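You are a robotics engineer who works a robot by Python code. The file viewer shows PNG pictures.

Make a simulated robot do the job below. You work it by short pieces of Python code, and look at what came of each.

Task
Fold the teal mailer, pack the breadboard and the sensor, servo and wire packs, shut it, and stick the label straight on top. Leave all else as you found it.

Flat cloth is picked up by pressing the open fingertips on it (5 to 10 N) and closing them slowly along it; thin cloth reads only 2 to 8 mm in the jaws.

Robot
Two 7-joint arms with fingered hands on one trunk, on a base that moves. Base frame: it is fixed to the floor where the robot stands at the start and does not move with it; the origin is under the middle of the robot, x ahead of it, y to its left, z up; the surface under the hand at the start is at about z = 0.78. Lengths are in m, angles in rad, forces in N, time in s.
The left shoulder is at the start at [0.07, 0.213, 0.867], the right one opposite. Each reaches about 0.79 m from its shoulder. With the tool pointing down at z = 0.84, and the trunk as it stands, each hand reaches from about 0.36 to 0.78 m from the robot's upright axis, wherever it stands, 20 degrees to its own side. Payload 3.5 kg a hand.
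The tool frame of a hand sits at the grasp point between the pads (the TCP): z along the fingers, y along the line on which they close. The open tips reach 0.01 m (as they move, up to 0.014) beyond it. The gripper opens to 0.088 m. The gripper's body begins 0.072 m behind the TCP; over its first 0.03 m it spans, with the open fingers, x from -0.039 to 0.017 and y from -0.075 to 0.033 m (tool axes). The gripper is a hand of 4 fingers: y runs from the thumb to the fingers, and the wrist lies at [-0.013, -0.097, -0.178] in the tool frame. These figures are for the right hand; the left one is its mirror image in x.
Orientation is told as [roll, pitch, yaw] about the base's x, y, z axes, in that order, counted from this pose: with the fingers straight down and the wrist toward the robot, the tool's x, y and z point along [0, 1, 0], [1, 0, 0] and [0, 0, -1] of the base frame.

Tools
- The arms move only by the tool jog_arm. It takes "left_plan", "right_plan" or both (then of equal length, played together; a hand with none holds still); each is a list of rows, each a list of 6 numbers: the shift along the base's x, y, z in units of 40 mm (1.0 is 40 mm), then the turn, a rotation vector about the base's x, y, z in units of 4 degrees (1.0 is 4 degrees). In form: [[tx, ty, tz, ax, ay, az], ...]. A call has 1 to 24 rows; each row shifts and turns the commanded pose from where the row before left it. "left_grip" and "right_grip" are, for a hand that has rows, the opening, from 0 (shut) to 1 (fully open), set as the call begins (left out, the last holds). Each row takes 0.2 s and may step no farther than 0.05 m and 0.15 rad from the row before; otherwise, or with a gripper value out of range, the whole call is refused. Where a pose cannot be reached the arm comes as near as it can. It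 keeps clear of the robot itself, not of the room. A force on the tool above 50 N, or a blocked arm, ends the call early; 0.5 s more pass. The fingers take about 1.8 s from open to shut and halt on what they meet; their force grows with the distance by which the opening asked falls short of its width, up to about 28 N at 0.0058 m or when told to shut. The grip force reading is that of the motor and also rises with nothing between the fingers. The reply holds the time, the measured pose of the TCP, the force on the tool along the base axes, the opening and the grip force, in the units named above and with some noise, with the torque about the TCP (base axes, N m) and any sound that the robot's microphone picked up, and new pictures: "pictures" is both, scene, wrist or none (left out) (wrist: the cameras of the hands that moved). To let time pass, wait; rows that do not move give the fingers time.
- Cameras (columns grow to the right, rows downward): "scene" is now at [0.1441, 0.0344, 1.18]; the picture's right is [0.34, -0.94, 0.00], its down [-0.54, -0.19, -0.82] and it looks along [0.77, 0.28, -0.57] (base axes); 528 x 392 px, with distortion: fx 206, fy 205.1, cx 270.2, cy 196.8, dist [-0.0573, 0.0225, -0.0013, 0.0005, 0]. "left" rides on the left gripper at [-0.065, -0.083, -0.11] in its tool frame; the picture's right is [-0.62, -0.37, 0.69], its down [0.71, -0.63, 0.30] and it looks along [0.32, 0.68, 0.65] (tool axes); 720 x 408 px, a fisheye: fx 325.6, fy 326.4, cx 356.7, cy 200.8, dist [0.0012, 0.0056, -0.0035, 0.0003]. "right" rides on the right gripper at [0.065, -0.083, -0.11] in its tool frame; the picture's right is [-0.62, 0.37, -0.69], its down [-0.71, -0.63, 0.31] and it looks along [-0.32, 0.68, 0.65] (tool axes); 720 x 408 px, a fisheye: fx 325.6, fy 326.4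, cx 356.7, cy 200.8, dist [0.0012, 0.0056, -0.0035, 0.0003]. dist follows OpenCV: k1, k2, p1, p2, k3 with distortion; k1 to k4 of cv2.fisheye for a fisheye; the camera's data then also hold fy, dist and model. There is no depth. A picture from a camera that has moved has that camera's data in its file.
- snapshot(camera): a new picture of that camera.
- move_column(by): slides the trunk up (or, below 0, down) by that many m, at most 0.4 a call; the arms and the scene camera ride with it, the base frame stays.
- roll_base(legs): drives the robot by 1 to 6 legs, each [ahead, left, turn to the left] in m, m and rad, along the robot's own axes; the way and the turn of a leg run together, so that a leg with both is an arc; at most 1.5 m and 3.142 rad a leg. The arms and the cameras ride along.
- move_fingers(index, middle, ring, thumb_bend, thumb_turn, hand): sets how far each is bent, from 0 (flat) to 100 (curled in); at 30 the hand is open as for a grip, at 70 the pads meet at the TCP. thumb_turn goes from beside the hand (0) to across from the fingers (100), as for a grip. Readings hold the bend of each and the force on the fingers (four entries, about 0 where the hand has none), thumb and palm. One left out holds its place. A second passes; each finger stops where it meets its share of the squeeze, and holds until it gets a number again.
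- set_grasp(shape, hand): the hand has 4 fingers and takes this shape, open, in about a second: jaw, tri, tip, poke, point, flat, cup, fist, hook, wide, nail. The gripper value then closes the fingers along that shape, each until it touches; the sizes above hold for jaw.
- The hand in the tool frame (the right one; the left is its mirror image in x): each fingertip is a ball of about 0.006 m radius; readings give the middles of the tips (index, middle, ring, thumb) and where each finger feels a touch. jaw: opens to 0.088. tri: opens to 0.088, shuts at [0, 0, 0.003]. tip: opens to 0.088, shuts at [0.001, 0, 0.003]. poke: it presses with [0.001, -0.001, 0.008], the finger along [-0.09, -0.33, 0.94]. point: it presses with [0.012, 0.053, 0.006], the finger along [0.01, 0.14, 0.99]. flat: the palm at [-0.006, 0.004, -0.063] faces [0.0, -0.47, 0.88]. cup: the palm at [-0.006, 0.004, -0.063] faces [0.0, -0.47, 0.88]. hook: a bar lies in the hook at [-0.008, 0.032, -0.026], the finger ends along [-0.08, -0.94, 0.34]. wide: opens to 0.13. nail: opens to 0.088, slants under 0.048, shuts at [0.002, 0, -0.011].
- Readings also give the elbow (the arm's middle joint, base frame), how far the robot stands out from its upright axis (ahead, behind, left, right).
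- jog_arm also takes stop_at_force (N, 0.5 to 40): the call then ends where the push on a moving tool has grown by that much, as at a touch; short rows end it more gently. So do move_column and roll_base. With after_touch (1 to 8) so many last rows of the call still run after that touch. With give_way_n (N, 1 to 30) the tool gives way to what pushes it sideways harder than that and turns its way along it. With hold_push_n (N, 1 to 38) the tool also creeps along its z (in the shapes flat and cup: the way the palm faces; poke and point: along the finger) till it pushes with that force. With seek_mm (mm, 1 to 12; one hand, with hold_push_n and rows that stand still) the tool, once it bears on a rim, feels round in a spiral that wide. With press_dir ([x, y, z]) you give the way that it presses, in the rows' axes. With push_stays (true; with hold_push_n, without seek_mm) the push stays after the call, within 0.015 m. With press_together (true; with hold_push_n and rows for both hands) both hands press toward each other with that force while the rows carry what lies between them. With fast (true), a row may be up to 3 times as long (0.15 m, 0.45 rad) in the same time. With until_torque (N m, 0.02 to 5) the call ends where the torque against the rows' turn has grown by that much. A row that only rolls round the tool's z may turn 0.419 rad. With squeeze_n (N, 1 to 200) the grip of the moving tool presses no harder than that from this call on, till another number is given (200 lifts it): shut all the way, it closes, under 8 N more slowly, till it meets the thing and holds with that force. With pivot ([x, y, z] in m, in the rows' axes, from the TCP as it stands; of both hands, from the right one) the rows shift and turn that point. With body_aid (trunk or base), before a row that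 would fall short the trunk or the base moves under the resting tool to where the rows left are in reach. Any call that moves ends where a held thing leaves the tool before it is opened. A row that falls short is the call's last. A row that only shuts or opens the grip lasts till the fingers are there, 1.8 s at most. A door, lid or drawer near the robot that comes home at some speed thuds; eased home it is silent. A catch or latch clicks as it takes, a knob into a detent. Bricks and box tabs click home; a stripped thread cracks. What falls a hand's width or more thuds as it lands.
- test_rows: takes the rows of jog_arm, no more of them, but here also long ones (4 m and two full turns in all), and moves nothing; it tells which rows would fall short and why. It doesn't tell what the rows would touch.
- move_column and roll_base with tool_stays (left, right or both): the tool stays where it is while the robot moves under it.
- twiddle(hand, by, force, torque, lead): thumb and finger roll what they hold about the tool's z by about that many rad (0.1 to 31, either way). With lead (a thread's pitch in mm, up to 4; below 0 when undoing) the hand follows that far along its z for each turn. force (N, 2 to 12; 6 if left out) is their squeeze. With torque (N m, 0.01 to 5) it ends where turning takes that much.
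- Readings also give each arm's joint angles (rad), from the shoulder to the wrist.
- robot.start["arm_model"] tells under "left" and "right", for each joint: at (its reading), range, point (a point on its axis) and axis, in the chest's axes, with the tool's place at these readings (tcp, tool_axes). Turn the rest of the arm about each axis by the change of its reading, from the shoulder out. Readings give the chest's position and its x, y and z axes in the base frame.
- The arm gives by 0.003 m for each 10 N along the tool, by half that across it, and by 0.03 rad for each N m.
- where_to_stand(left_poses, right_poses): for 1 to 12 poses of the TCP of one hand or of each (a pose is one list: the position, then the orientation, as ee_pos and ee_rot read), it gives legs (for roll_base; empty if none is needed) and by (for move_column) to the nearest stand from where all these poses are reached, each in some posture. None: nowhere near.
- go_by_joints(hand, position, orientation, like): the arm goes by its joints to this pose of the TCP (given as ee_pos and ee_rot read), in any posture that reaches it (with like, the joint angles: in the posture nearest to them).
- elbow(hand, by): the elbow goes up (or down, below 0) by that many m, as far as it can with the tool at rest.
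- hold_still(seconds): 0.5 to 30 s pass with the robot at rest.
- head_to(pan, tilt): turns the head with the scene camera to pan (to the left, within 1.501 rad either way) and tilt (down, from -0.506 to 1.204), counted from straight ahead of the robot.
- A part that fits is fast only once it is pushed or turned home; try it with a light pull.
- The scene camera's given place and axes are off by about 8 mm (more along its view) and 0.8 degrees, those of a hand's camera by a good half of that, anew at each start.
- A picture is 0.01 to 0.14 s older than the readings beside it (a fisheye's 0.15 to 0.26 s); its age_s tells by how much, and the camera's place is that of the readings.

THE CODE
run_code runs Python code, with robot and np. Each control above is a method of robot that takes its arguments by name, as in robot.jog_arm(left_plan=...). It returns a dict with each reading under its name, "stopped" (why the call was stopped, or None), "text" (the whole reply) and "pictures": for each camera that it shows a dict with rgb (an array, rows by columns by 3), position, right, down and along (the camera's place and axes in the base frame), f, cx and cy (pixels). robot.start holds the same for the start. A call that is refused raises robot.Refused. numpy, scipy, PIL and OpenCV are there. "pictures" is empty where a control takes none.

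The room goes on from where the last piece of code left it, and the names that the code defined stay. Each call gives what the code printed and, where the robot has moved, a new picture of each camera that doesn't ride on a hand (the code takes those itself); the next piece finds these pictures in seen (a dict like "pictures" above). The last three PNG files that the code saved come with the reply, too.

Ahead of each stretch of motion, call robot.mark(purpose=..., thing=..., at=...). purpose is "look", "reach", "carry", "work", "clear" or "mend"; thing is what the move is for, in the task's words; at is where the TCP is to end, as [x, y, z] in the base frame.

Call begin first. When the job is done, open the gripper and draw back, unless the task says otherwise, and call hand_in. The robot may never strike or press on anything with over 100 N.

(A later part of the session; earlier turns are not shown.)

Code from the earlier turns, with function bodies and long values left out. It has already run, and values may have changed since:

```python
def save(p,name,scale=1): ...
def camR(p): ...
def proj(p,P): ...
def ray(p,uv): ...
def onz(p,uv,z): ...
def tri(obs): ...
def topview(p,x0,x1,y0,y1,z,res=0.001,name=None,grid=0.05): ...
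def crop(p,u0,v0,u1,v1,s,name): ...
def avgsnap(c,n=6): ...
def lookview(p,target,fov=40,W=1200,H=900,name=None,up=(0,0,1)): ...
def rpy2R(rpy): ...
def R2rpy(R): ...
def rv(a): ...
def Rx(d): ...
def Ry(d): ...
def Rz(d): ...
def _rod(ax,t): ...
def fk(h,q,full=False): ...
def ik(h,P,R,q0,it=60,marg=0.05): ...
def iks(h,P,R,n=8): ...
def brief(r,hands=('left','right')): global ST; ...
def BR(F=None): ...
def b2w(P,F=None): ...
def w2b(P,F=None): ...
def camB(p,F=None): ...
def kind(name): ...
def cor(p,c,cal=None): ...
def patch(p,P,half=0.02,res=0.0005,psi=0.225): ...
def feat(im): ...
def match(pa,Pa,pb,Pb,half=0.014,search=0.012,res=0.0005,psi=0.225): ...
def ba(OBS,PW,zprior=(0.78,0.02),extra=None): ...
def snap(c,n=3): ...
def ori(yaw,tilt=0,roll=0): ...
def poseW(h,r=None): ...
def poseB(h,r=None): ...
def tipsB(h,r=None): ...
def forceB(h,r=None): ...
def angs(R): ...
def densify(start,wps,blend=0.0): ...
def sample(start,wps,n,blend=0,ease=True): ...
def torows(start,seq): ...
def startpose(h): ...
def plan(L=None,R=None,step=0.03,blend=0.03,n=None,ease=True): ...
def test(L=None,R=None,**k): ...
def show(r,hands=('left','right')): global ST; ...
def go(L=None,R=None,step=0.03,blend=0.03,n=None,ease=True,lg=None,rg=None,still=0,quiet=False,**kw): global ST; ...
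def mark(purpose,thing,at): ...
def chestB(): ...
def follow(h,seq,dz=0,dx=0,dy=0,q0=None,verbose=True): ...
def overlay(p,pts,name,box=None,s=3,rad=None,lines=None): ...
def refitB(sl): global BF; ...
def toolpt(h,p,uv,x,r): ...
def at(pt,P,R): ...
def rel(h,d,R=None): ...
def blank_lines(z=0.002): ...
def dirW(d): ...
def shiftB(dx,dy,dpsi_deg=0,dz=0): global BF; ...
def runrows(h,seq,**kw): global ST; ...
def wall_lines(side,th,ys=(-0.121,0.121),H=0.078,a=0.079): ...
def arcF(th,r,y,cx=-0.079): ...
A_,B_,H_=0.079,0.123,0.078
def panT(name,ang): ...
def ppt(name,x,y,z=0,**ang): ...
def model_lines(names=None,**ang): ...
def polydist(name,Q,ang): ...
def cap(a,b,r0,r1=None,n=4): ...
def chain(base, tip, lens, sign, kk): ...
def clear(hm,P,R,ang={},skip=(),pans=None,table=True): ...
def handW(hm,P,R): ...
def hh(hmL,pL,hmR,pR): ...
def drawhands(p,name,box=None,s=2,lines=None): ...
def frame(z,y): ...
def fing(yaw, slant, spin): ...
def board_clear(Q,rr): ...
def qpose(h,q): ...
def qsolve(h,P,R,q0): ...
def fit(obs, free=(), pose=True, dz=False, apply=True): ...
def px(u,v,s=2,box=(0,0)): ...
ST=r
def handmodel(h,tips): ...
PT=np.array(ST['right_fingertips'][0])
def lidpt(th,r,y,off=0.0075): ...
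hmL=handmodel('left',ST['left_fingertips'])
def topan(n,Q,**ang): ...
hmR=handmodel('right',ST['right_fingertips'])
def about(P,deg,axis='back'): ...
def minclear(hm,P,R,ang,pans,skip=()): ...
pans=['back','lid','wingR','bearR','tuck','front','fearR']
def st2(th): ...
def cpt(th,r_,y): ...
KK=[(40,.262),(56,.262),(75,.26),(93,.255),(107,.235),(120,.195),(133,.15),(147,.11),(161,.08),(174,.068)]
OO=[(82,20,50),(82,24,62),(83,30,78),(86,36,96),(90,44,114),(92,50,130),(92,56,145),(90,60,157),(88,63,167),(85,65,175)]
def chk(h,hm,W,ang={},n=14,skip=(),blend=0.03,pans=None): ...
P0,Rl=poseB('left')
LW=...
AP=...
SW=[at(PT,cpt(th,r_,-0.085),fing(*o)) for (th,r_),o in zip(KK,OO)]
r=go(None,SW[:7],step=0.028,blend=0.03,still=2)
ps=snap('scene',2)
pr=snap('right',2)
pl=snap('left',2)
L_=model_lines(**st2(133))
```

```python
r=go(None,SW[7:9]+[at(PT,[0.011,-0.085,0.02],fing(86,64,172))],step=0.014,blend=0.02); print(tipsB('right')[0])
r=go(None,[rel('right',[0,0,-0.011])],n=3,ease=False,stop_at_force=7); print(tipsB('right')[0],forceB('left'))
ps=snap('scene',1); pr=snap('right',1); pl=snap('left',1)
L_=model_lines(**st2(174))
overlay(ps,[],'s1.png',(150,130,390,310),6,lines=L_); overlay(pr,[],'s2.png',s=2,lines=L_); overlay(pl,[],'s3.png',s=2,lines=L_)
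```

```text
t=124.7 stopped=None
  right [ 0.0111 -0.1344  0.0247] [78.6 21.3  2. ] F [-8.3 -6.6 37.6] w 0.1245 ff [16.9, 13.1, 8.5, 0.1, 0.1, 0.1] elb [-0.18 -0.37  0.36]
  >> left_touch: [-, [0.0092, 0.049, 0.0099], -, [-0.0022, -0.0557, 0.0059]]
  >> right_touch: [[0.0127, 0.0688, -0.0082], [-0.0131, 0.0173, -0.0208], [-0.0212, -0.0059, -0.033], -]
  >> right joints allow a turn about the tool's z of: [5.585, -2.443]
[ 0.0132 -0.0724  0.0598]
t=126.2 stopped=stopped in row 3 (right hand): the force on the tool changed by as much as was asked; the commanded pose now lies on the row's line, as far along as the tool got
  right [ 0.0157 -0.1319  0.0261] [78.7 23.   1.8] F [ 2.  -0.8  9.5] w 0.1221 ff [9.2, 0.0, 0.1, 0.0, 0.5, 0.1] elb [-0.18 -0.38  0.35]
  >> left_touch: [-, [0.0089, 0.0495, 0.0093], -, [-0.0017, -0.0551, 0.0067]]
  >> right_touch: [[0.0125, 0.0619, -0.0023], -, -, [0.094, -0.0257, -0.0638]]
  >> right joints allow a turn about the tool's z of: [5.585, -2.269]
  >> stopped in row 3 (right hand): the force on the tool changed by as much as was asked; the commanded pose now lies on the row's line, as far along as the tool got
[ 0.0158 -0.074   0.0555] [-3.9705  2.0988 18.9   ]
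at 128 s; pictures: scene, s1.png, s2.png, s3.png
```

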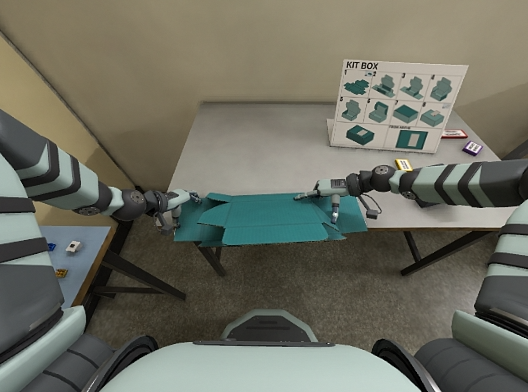

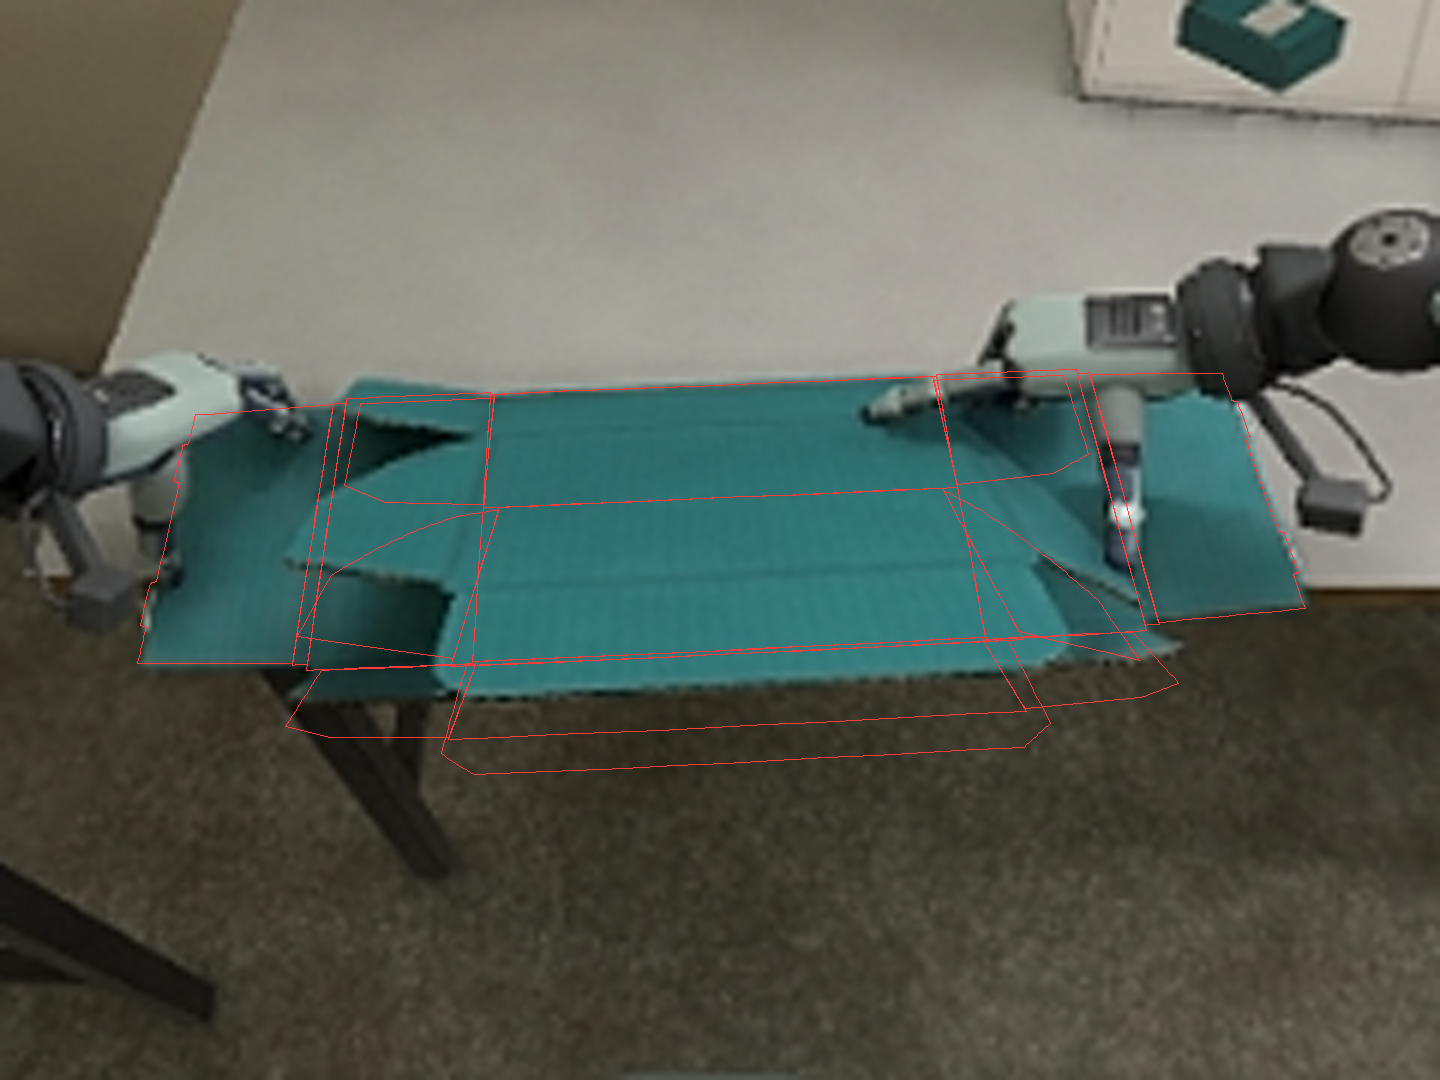

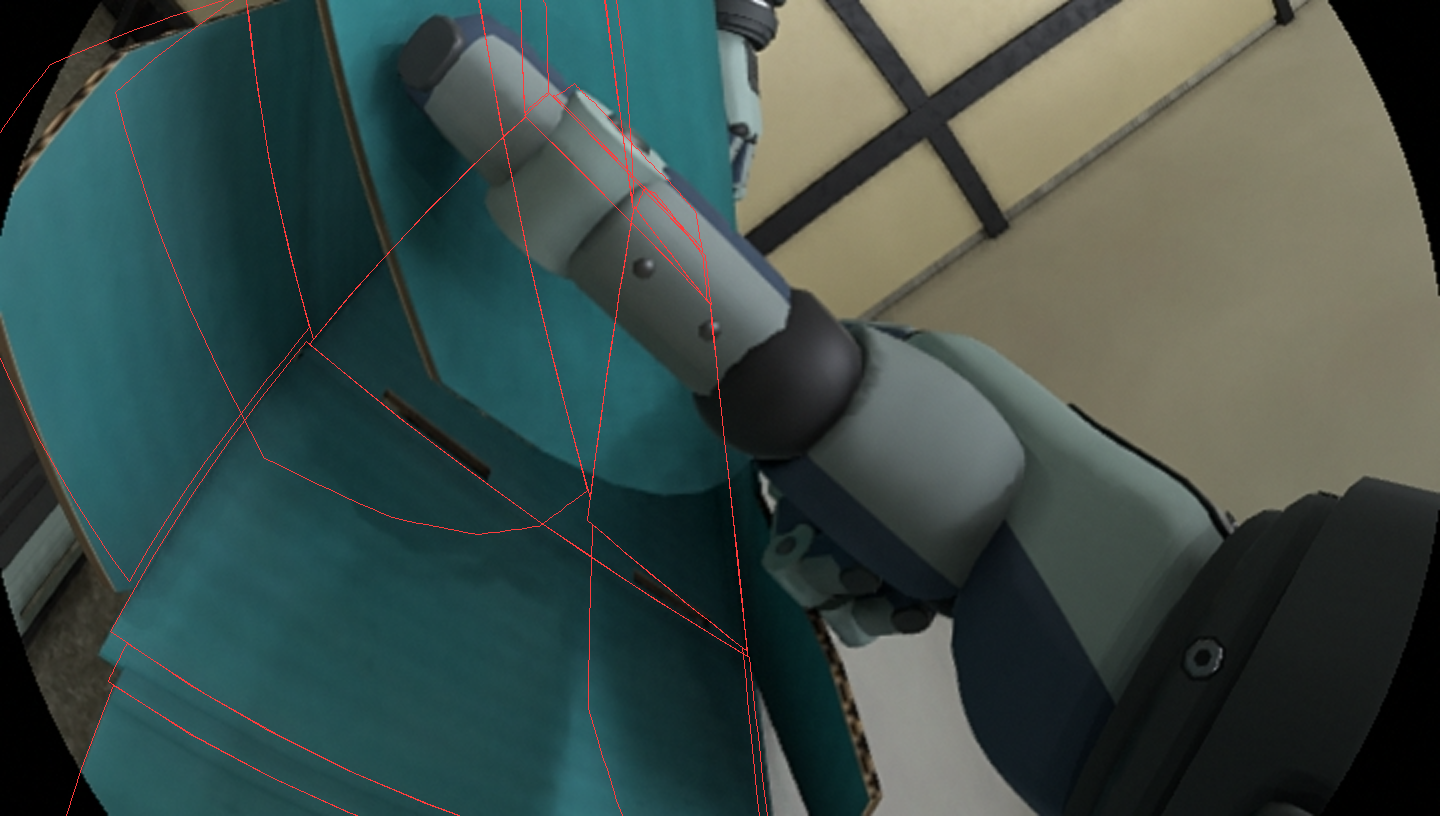

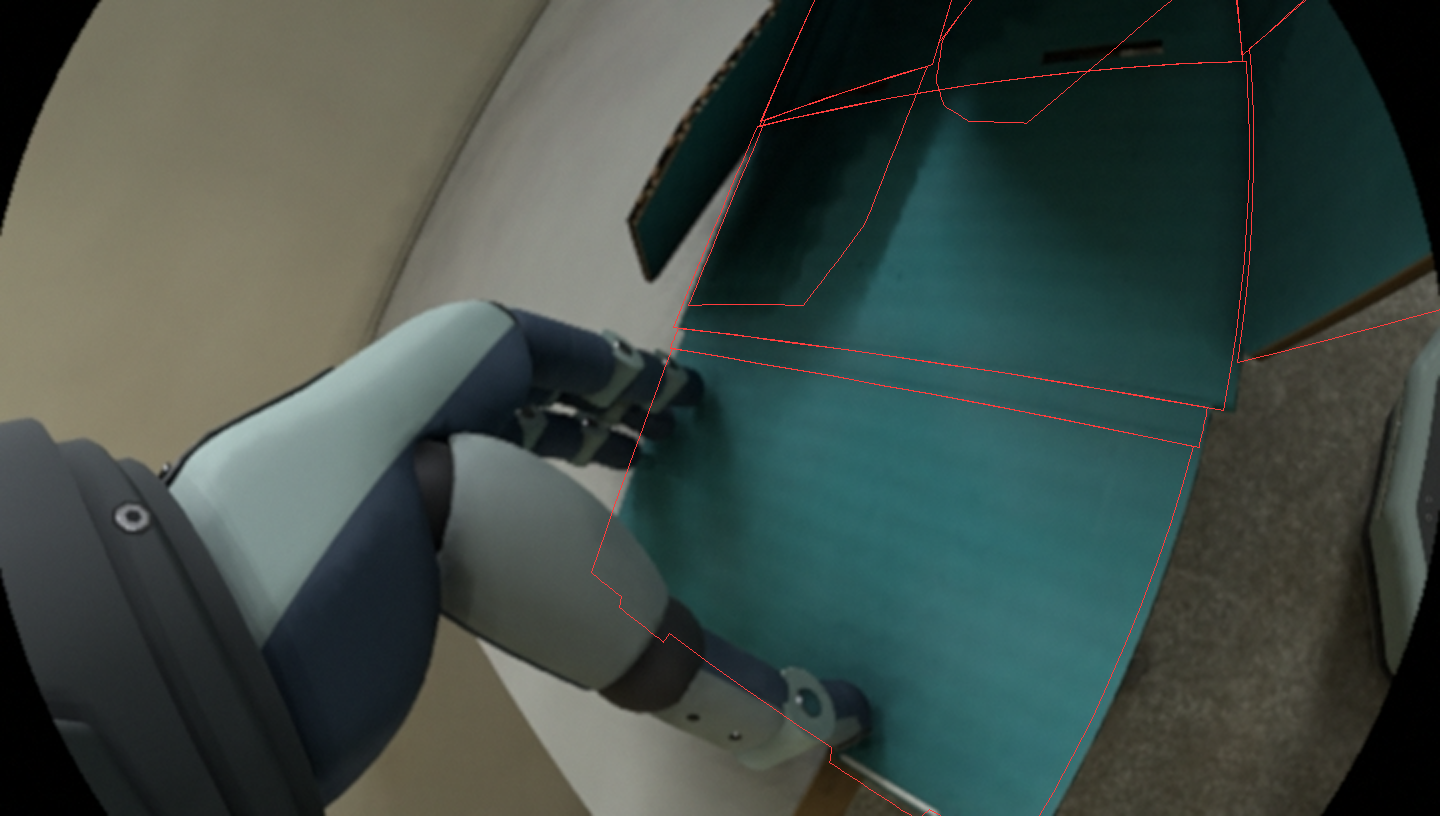

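```python
back=[at(PT,[0.005,-0.085,0.075],fing(88,62,165))]+SW[6:0:-1]+[at(PT,cpt(49,.262,-0.085),fing(82,22,56))]
mark('clear','back wall and lid of the mailer',back[-1][0])
r=go(None,back,step=0.03,blend=0.03,still=2); print(tipsB('right')[0],forceB('left'),tipsB('left')[3])
ps=snap('scene',2); pr=snap('right',2); pl=snap('left',2)
L_=model_lines(back=61,lid=3)
overlay(ps,[],'s1.png',(150,80,390,260),6,lines=L_); overlay(pr,[],'s2.png',s=2,lines=L_); overlay(pl,[],'s3.png',s=2,lines=L_)
```

```text
t=129.1 stopped=stopped in row 3 (right hand): the held thing left the tool; the commanded pose is now the measured one
  right [ 0.0082 -0.1342  0.0382] [75.1 20.3  5. ] F [ 1.2 -0.7  3.9] w 0.1187 ff [3.2, 0.0, 0.1, 0.0, 0.0, 0.1] elb [-0.19 -0.38  0.37]
  >> left_touch: [-, [0.0091, 0.0542, 0.0085], -, [-0.0028, -0.0546, 0.0055]]
  >> right_touch: [[0.0127, 0.0534, 0.0018], -, -, -]
  >> right joints allow a turn about the tool's z of: [5.411, -2.443]
  >> stopped in row 3 (right hand): the held thing left the tool; the commanded pose is now the measured one
[ 0.0109 -0.0816  0.0598] [-1.6226  1.9331 14.9   ] [-0.0272  0.2728  0.0064]
at 132 s; pictures: scene, s1.png, s2.png, s3.png
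```

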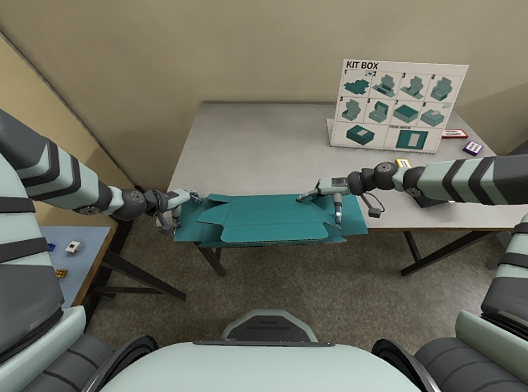

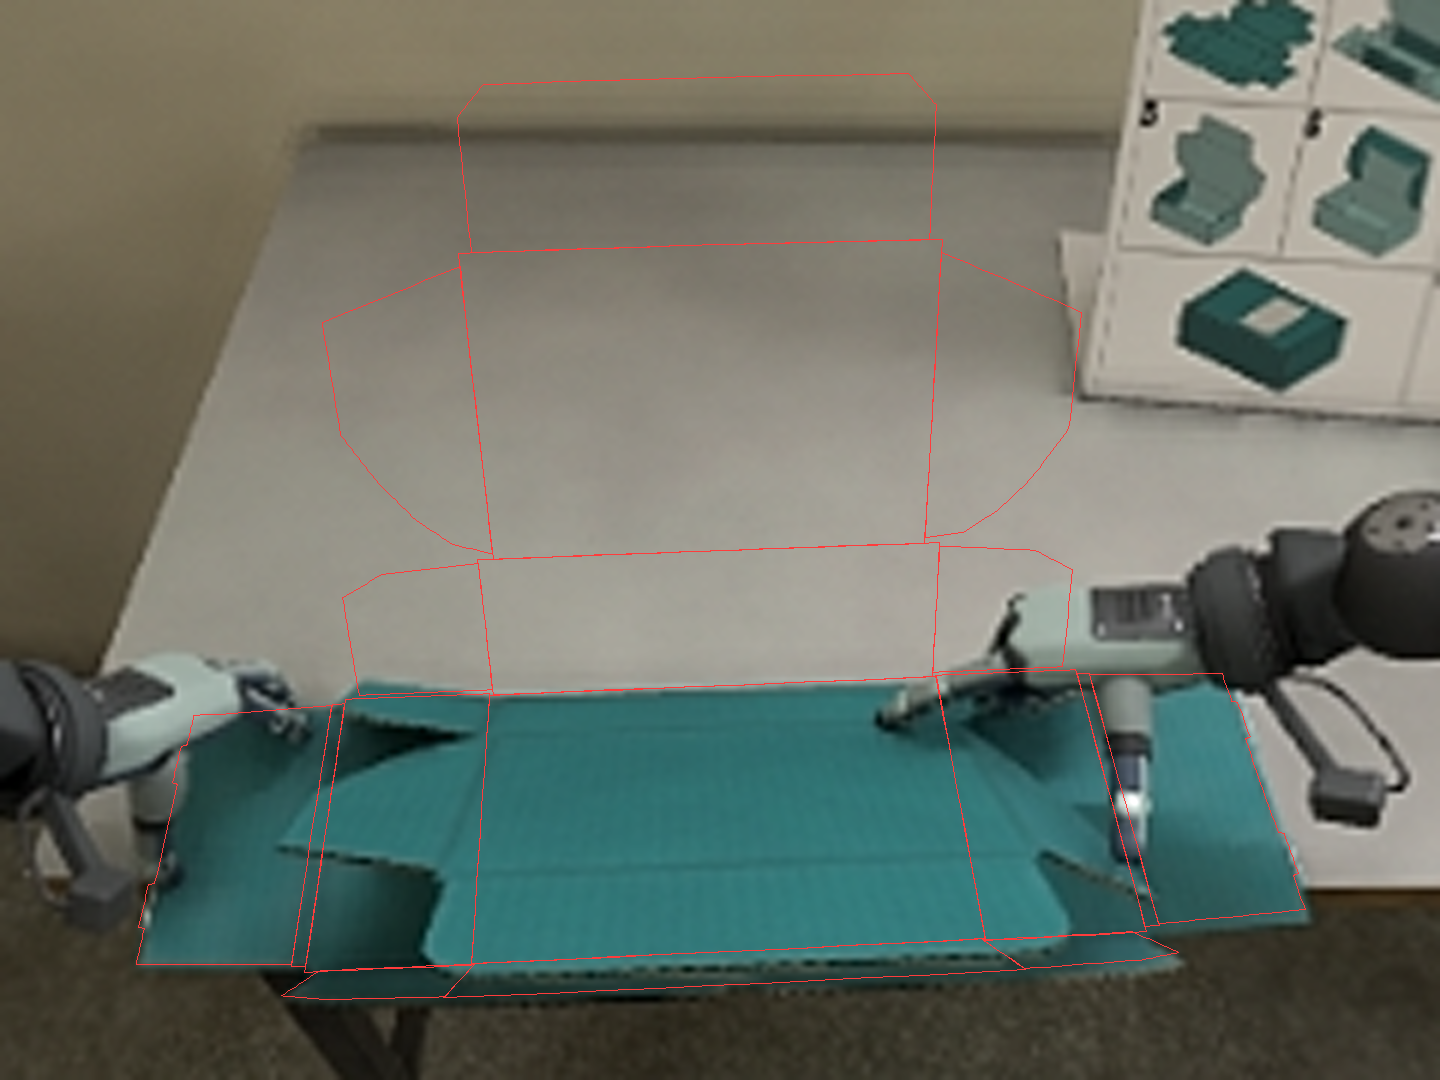

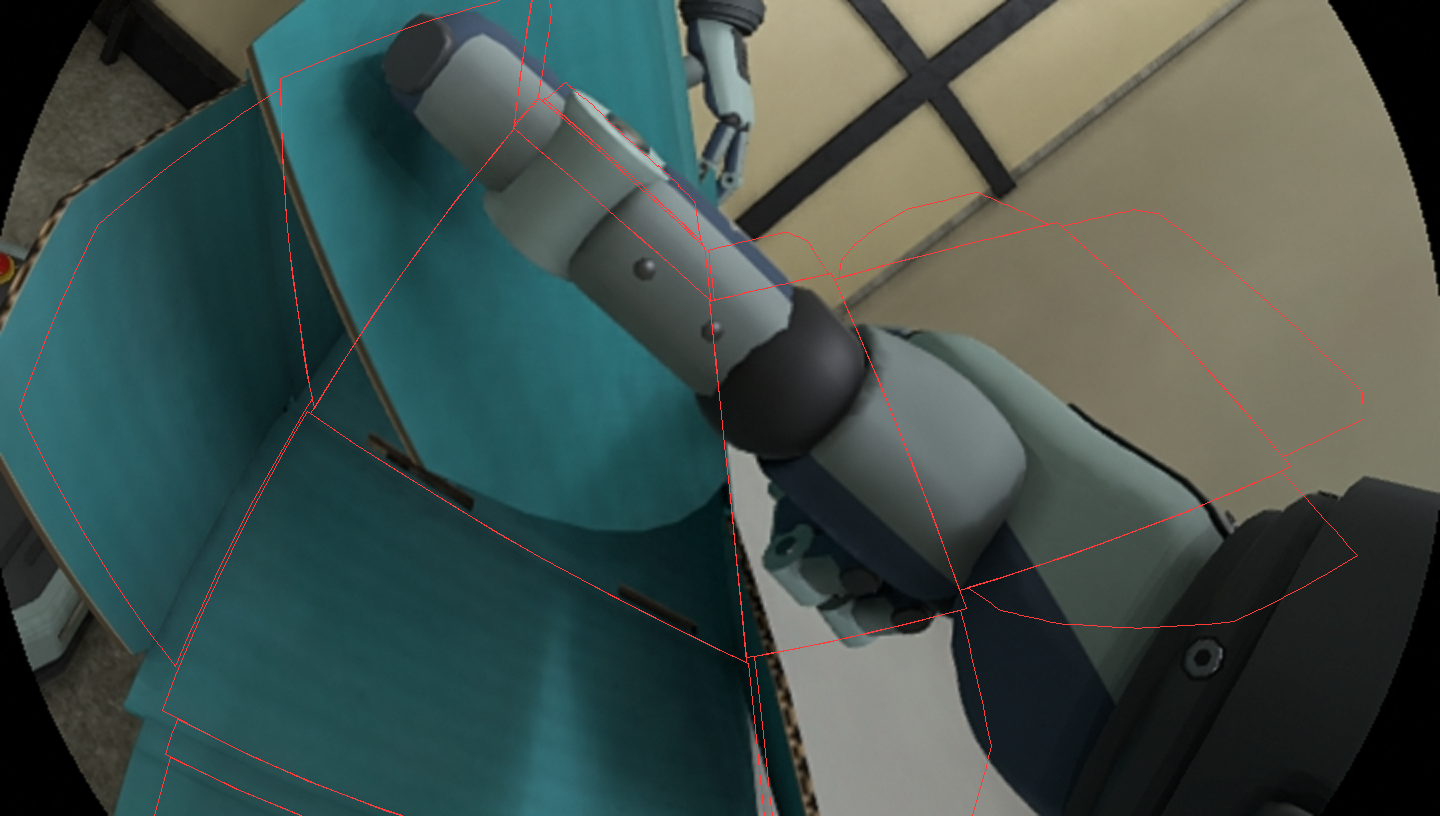

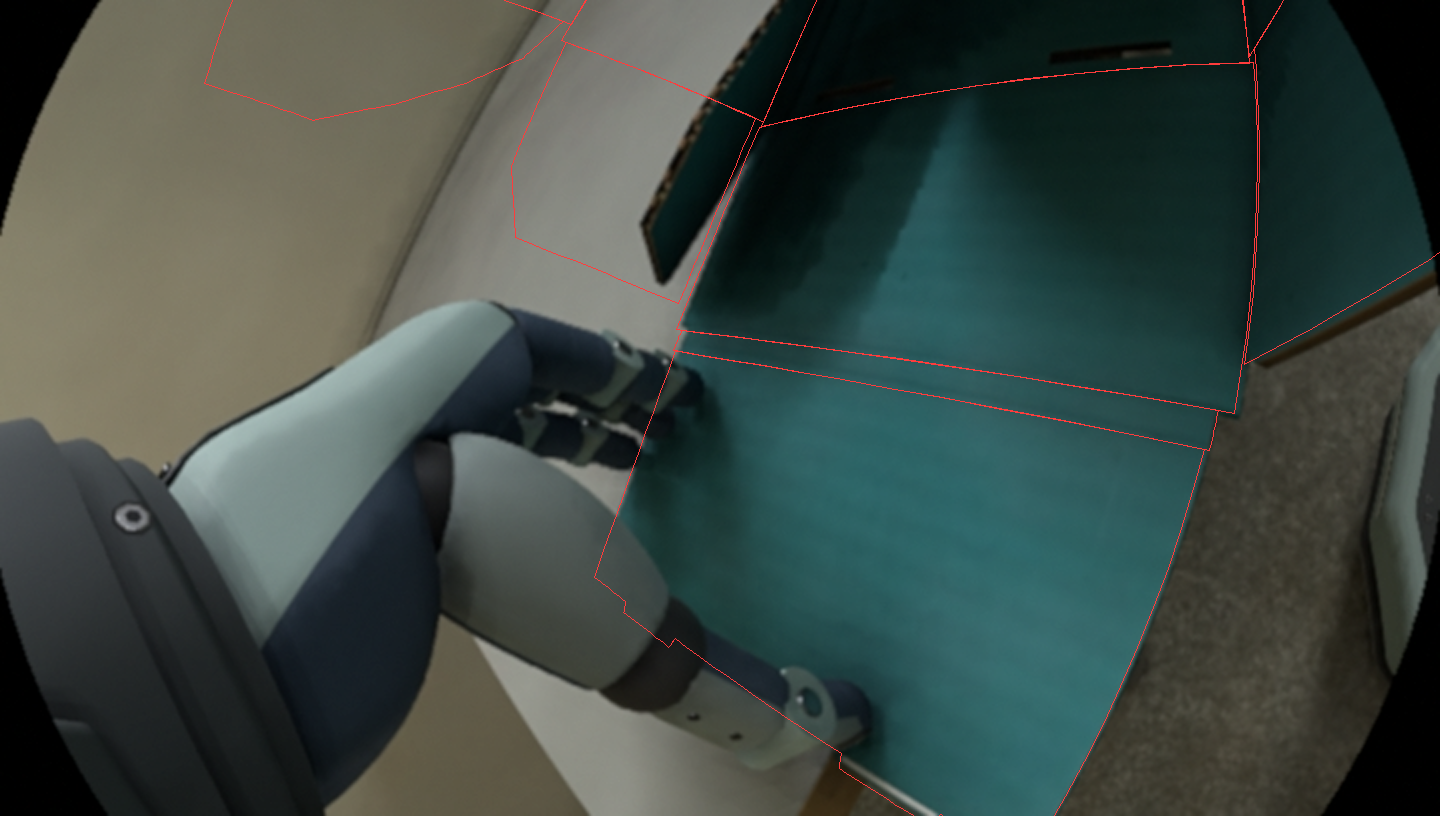

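```python
shiftB(-0.004,0,-0.9)
def st3(th): return dict(back=th,lid=3,wingR=27)
KB=[(135,.092,-.084,90,58,168),(115,.092,-.088,93,53,162),(95,.094,-.094,97,49,150),(75,.098,-.099,100,44,130),(54,.104,-.102,104,36,112)]
back=[at(PT,ppt('lid',A_+r_,y,-0.0075,**st3(th)),fing(a,b,c)) for th,r_,y,a,b,c in KB]
for k,(P,R) in zip(KB,back): print(k[0],clear(hmR,P,R,st3(k[0]),('idxtip',),pans)[:2],board_clear(*handW(hmR,P,R)))
test(None,back,step=0.022)
```

```text
135 [(-4.2, 'thumbtip', 'wingR'), (9.2, 'thumb', 'wingR')] 286
115 [(-2.4, 'thumb', 'wingR'), (0.0, 'thumbtip', 'wingR')] 263
95 [(7.7, 'thumb', 'wingR'), (7.9, 'idx', 'lid')] 241
75 [(5.5, 'idx', 'lid'), (6.0, 'idx', 'wingR')] 213
54 [(2.8, 'idx', 'wingR'), (2.8, 'idx', 'lid')] 174
14 rows: every row is in reach
right fingertips at the last pose, as now bent (base frame): [[0.625, 0.544, 0.862], [0.62, 0.464, 0.864], [0.629, 0.456, 0.857], [0.558, 0.464, 0.947]]
at 134 s; pictures: scene
```

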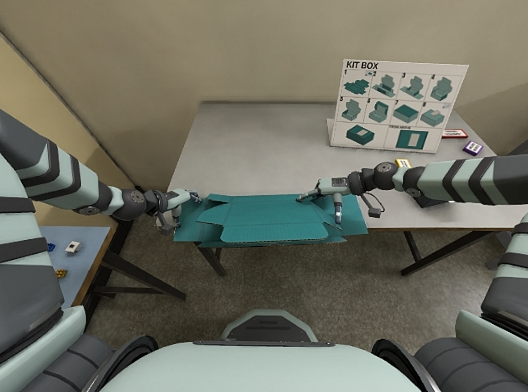

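```python
KB=[(135,.092,-.086,90,51,166),(115,.092,-.091,94,47,158),(95,.094,-.096,98,46,147),(75,.098,-.099,100,43,130),(54,.104,-.102,104,36,112)]
back=[at(PT,ppt('lid',A_+r_,y,-0.0075,**st3(th)),fing(a,b,c)) for th,r_,y,a,b,c in KB]
print([clear(hmR,P,R,st3(k[0]),('idxtip',),pans)[0] for k,(P,R) in zip(KB,back)])
mark('clear','back wall and lid of the mailer',back[-1][0])
r=go(None,back,step=0.022,blend=0.02,still=2); print(tipsB('right')[0],forceB('left'),tipsB('left')[3])
ps=snap('scene',2); pr=snap('right',2); pl=snap('left',2)
L_=model_lines(back=61,lid=3)
overlay(ps,[],'s1.png',(150,80,390,260),6,lines=L_); overlay(pr,[],'s2.png',s=2,lines=L_); overlay(pl,[],'s3.png',s=2,lines=L_)
```

```text
[(-6.3, 'thumbtip', 'wingR'), (1.9, 'thumb', 'wingR'), (8.5, 'idx', 'lid'), (5.6, 'idx', 'lid'), (2.8, 'idx', 'wingR')]
t=138.5 stopped=None
  right [ 0.1098 -0.1368  0.0582] [34.1 12.7 50.1] F [ 0.  -2.1  0.4] w 0.1161 ff [0.0, 0.1, 0.1, 0.1, 2.0, 0.0] elb [-0.16 -0.38  0.27]
  >> left_touch: [-, [0.0093, 0.0517, 0.0093], -, [-0.0034, -0.0545, 0.0063]]
  >> right_touch: [-, -, -, [0.0962, -0.0275, -0.0672]]
  >> right joints allow a turn about the tool's z of: [2.443, -0.524]
[ 0.1468 -0.104   0.0779] [-0.9081  1.5986 15.2   ] [-0.027   0.2715  0.0062]
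at 141 s; pictures: scene, s1.png, s2.png, s3.png
```

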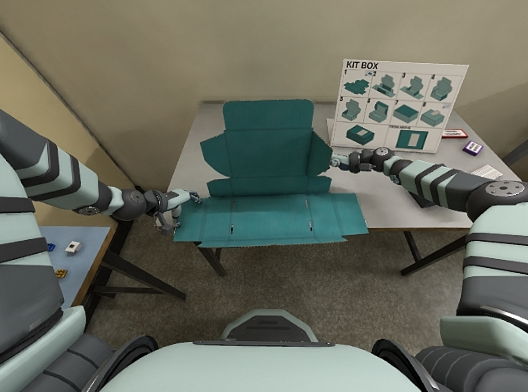

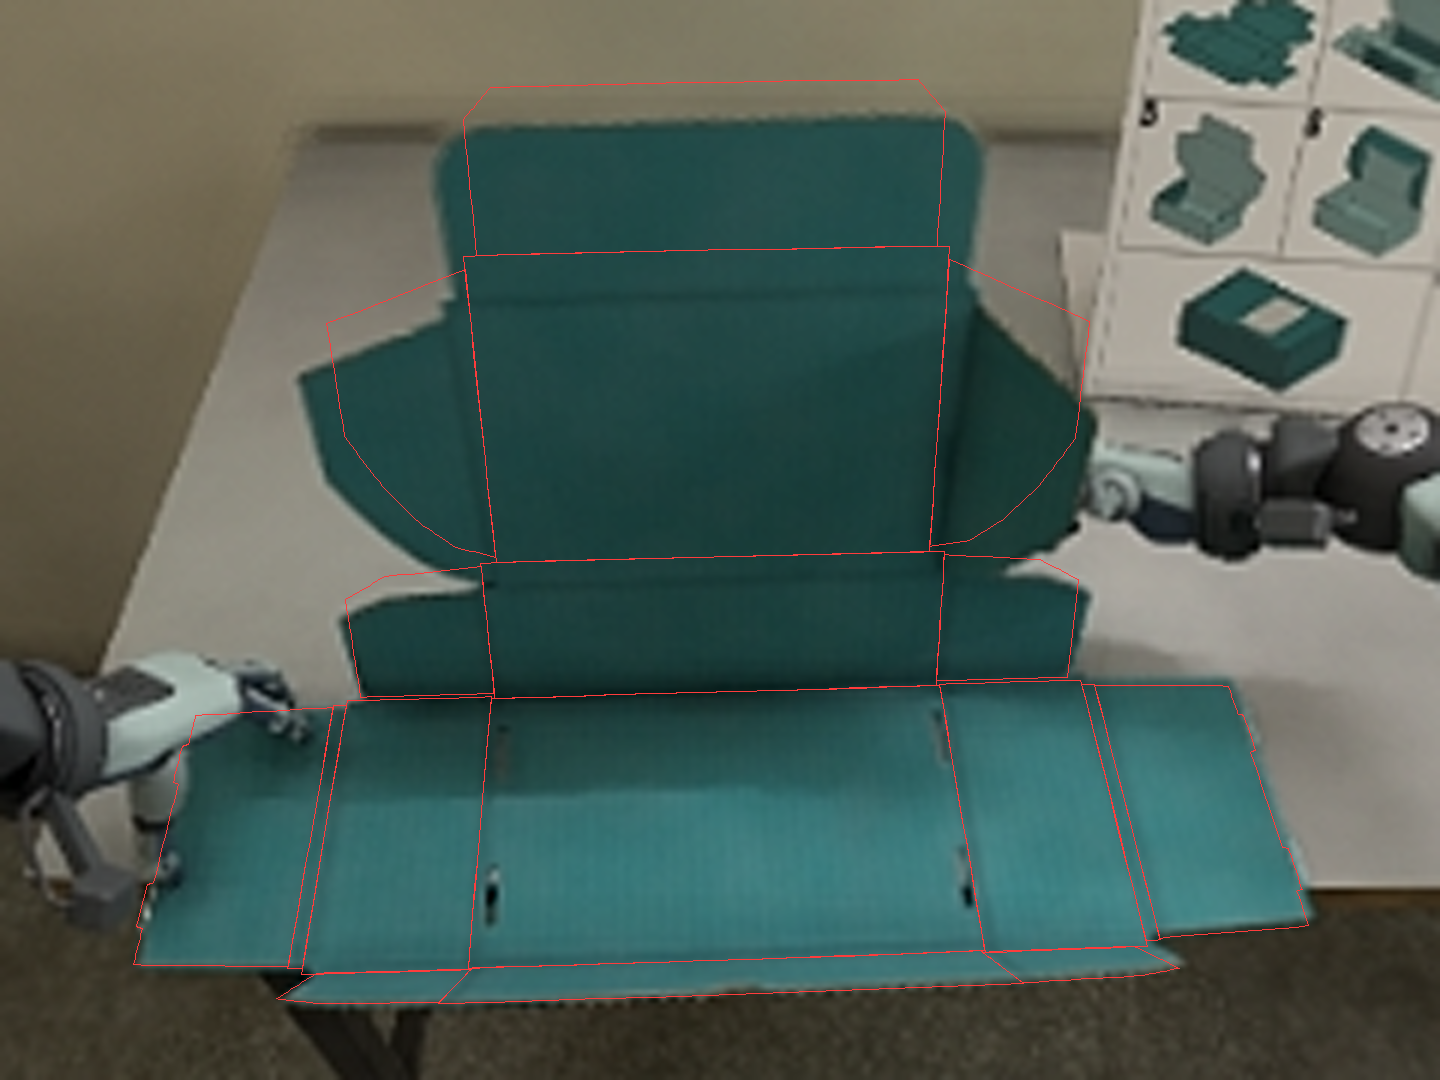

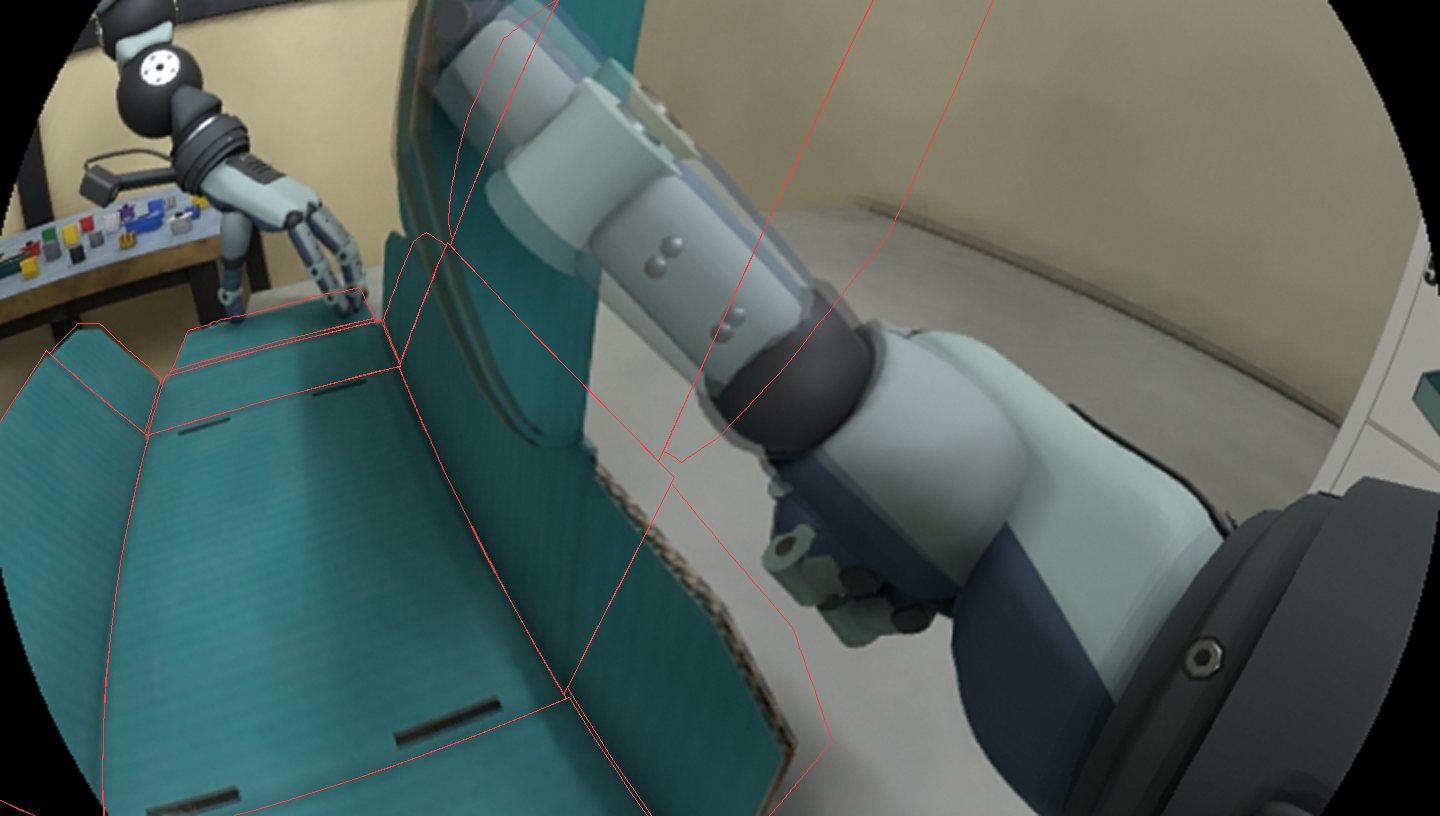

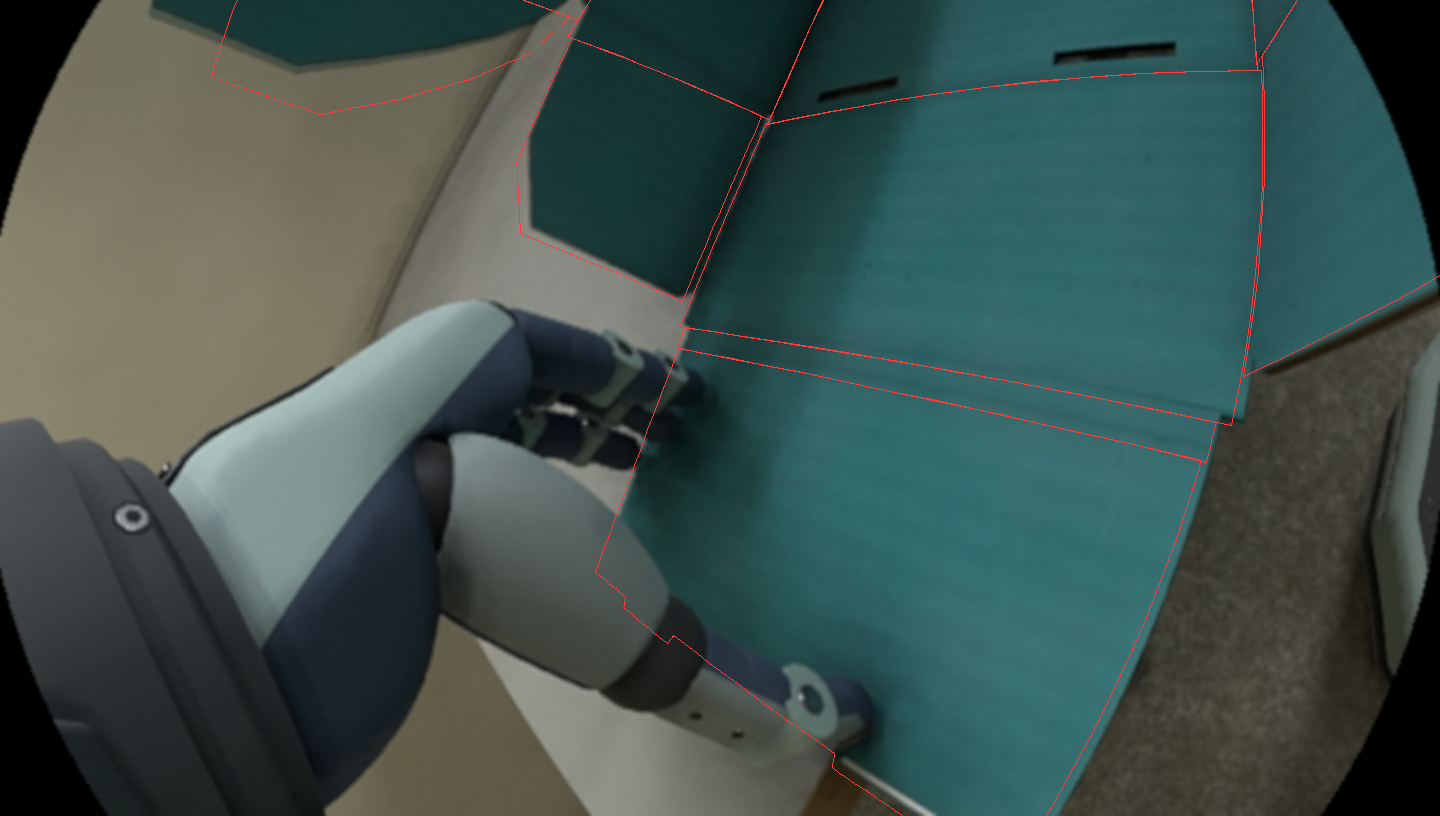

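```python
print(ST['right_fingertips'],ST['right_bend'])
W=[at(PT,[0.158,-0.14,0.068],fing(102,32,112)),at(PT,[0.145,-0.19,0.045],fing(92,34,125))]
print([clear(hmR,P,R,st3(60),(),pans)[0] for P,R in W],[board_clear(*handW(hmR,P,R)) for P,R in W])
mark('reach','back right ear of the mailer',W[-1][0])
r=go(None,W,step=0.016,blend=0.02,still=2); print(tipsB('right')[0],r['right_fingertips'],r['right_bend'])
r=robot.set_grasp(shape='point',hand='right'); show(r,['right']); print(r['right_fingertips'],r['right_bend'])
ps=snap('scene',2); pr=snap('right',2); pl=snap('left',2)
L_=model_lines(back=61,lid=3)
overlay(ps,[],'s1.png',(150,80,390,260),6,lines=L_); overlay(pr,[],'s2.png',s=2,lines=L_); overlay(pl,[],'s3.png',s=2,lines=L_)
```

```text
[[0.0105, 0.0522, -0.0005], [-0.008, -0.0061, -0.0476], [-0.0215, -0.0084, -0.0537], [0.0917, -0.0253, -0.0698]] [29.0, 100.0, 100.0, 38.0, 1.0]
[(20.2, 'mid', 'bearR'), (17.6, 'ring', 'table')] [146, 149]
t=143.9 stopped=None
  right [ 0.1119 -0.2205  0.0129] [30.5 23.4 47.4] F [-0.3  0.2  0.5] w 0.1116 ff [0.0, 0.0, 0.1, 0.0, 0.0, 0.1] elb [-0.19 -0.4   0.21]
  >> left_touch: [-, [0.009, 0.0519, 0.0095], -, [-0.0033, -0.0535, 0.0054]]
  >> right joints allow a turn about the tool's z of: [2.793, -0.175]
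[ 0.147 -0.192  0.041] [[0.0105, 0.0522, -0.0005], [-0.008, -0.0061, -0.0476], [-0.0215, -0.0084, -0.0537], [0.0885, -0.0292, -0.0579]] [29.0, 100.0, 100.0, 38.0, 10.0]
t=145.1 stopped=None
  right [ 0.1119 -0.2201  0.0131] [30.4 23.3 47.5] F [ 0.1 -0.1  0.5] w 0.0 ff [0.0, 0.0, 0.1, 0.0, 0.1, 0.1] elb [-0.18 -0.39  0.21]
  >> left_touch: [-, [0.0092, 0.0532, 0.0092], -, [-0.003, -0.054, 0.0059]]
[[0.0105, 0.0522, -0.0005], [-0.008, -0.0061, -0.0476], [-0.0215, -0.0084, -0.0537], [0.0161, 0.023, -0.0197]] [29.0, 100.0, 100.0, 95.0, 86.0]
at 148 s; pictures: scene, s1.png, s2.png, s3.png
```

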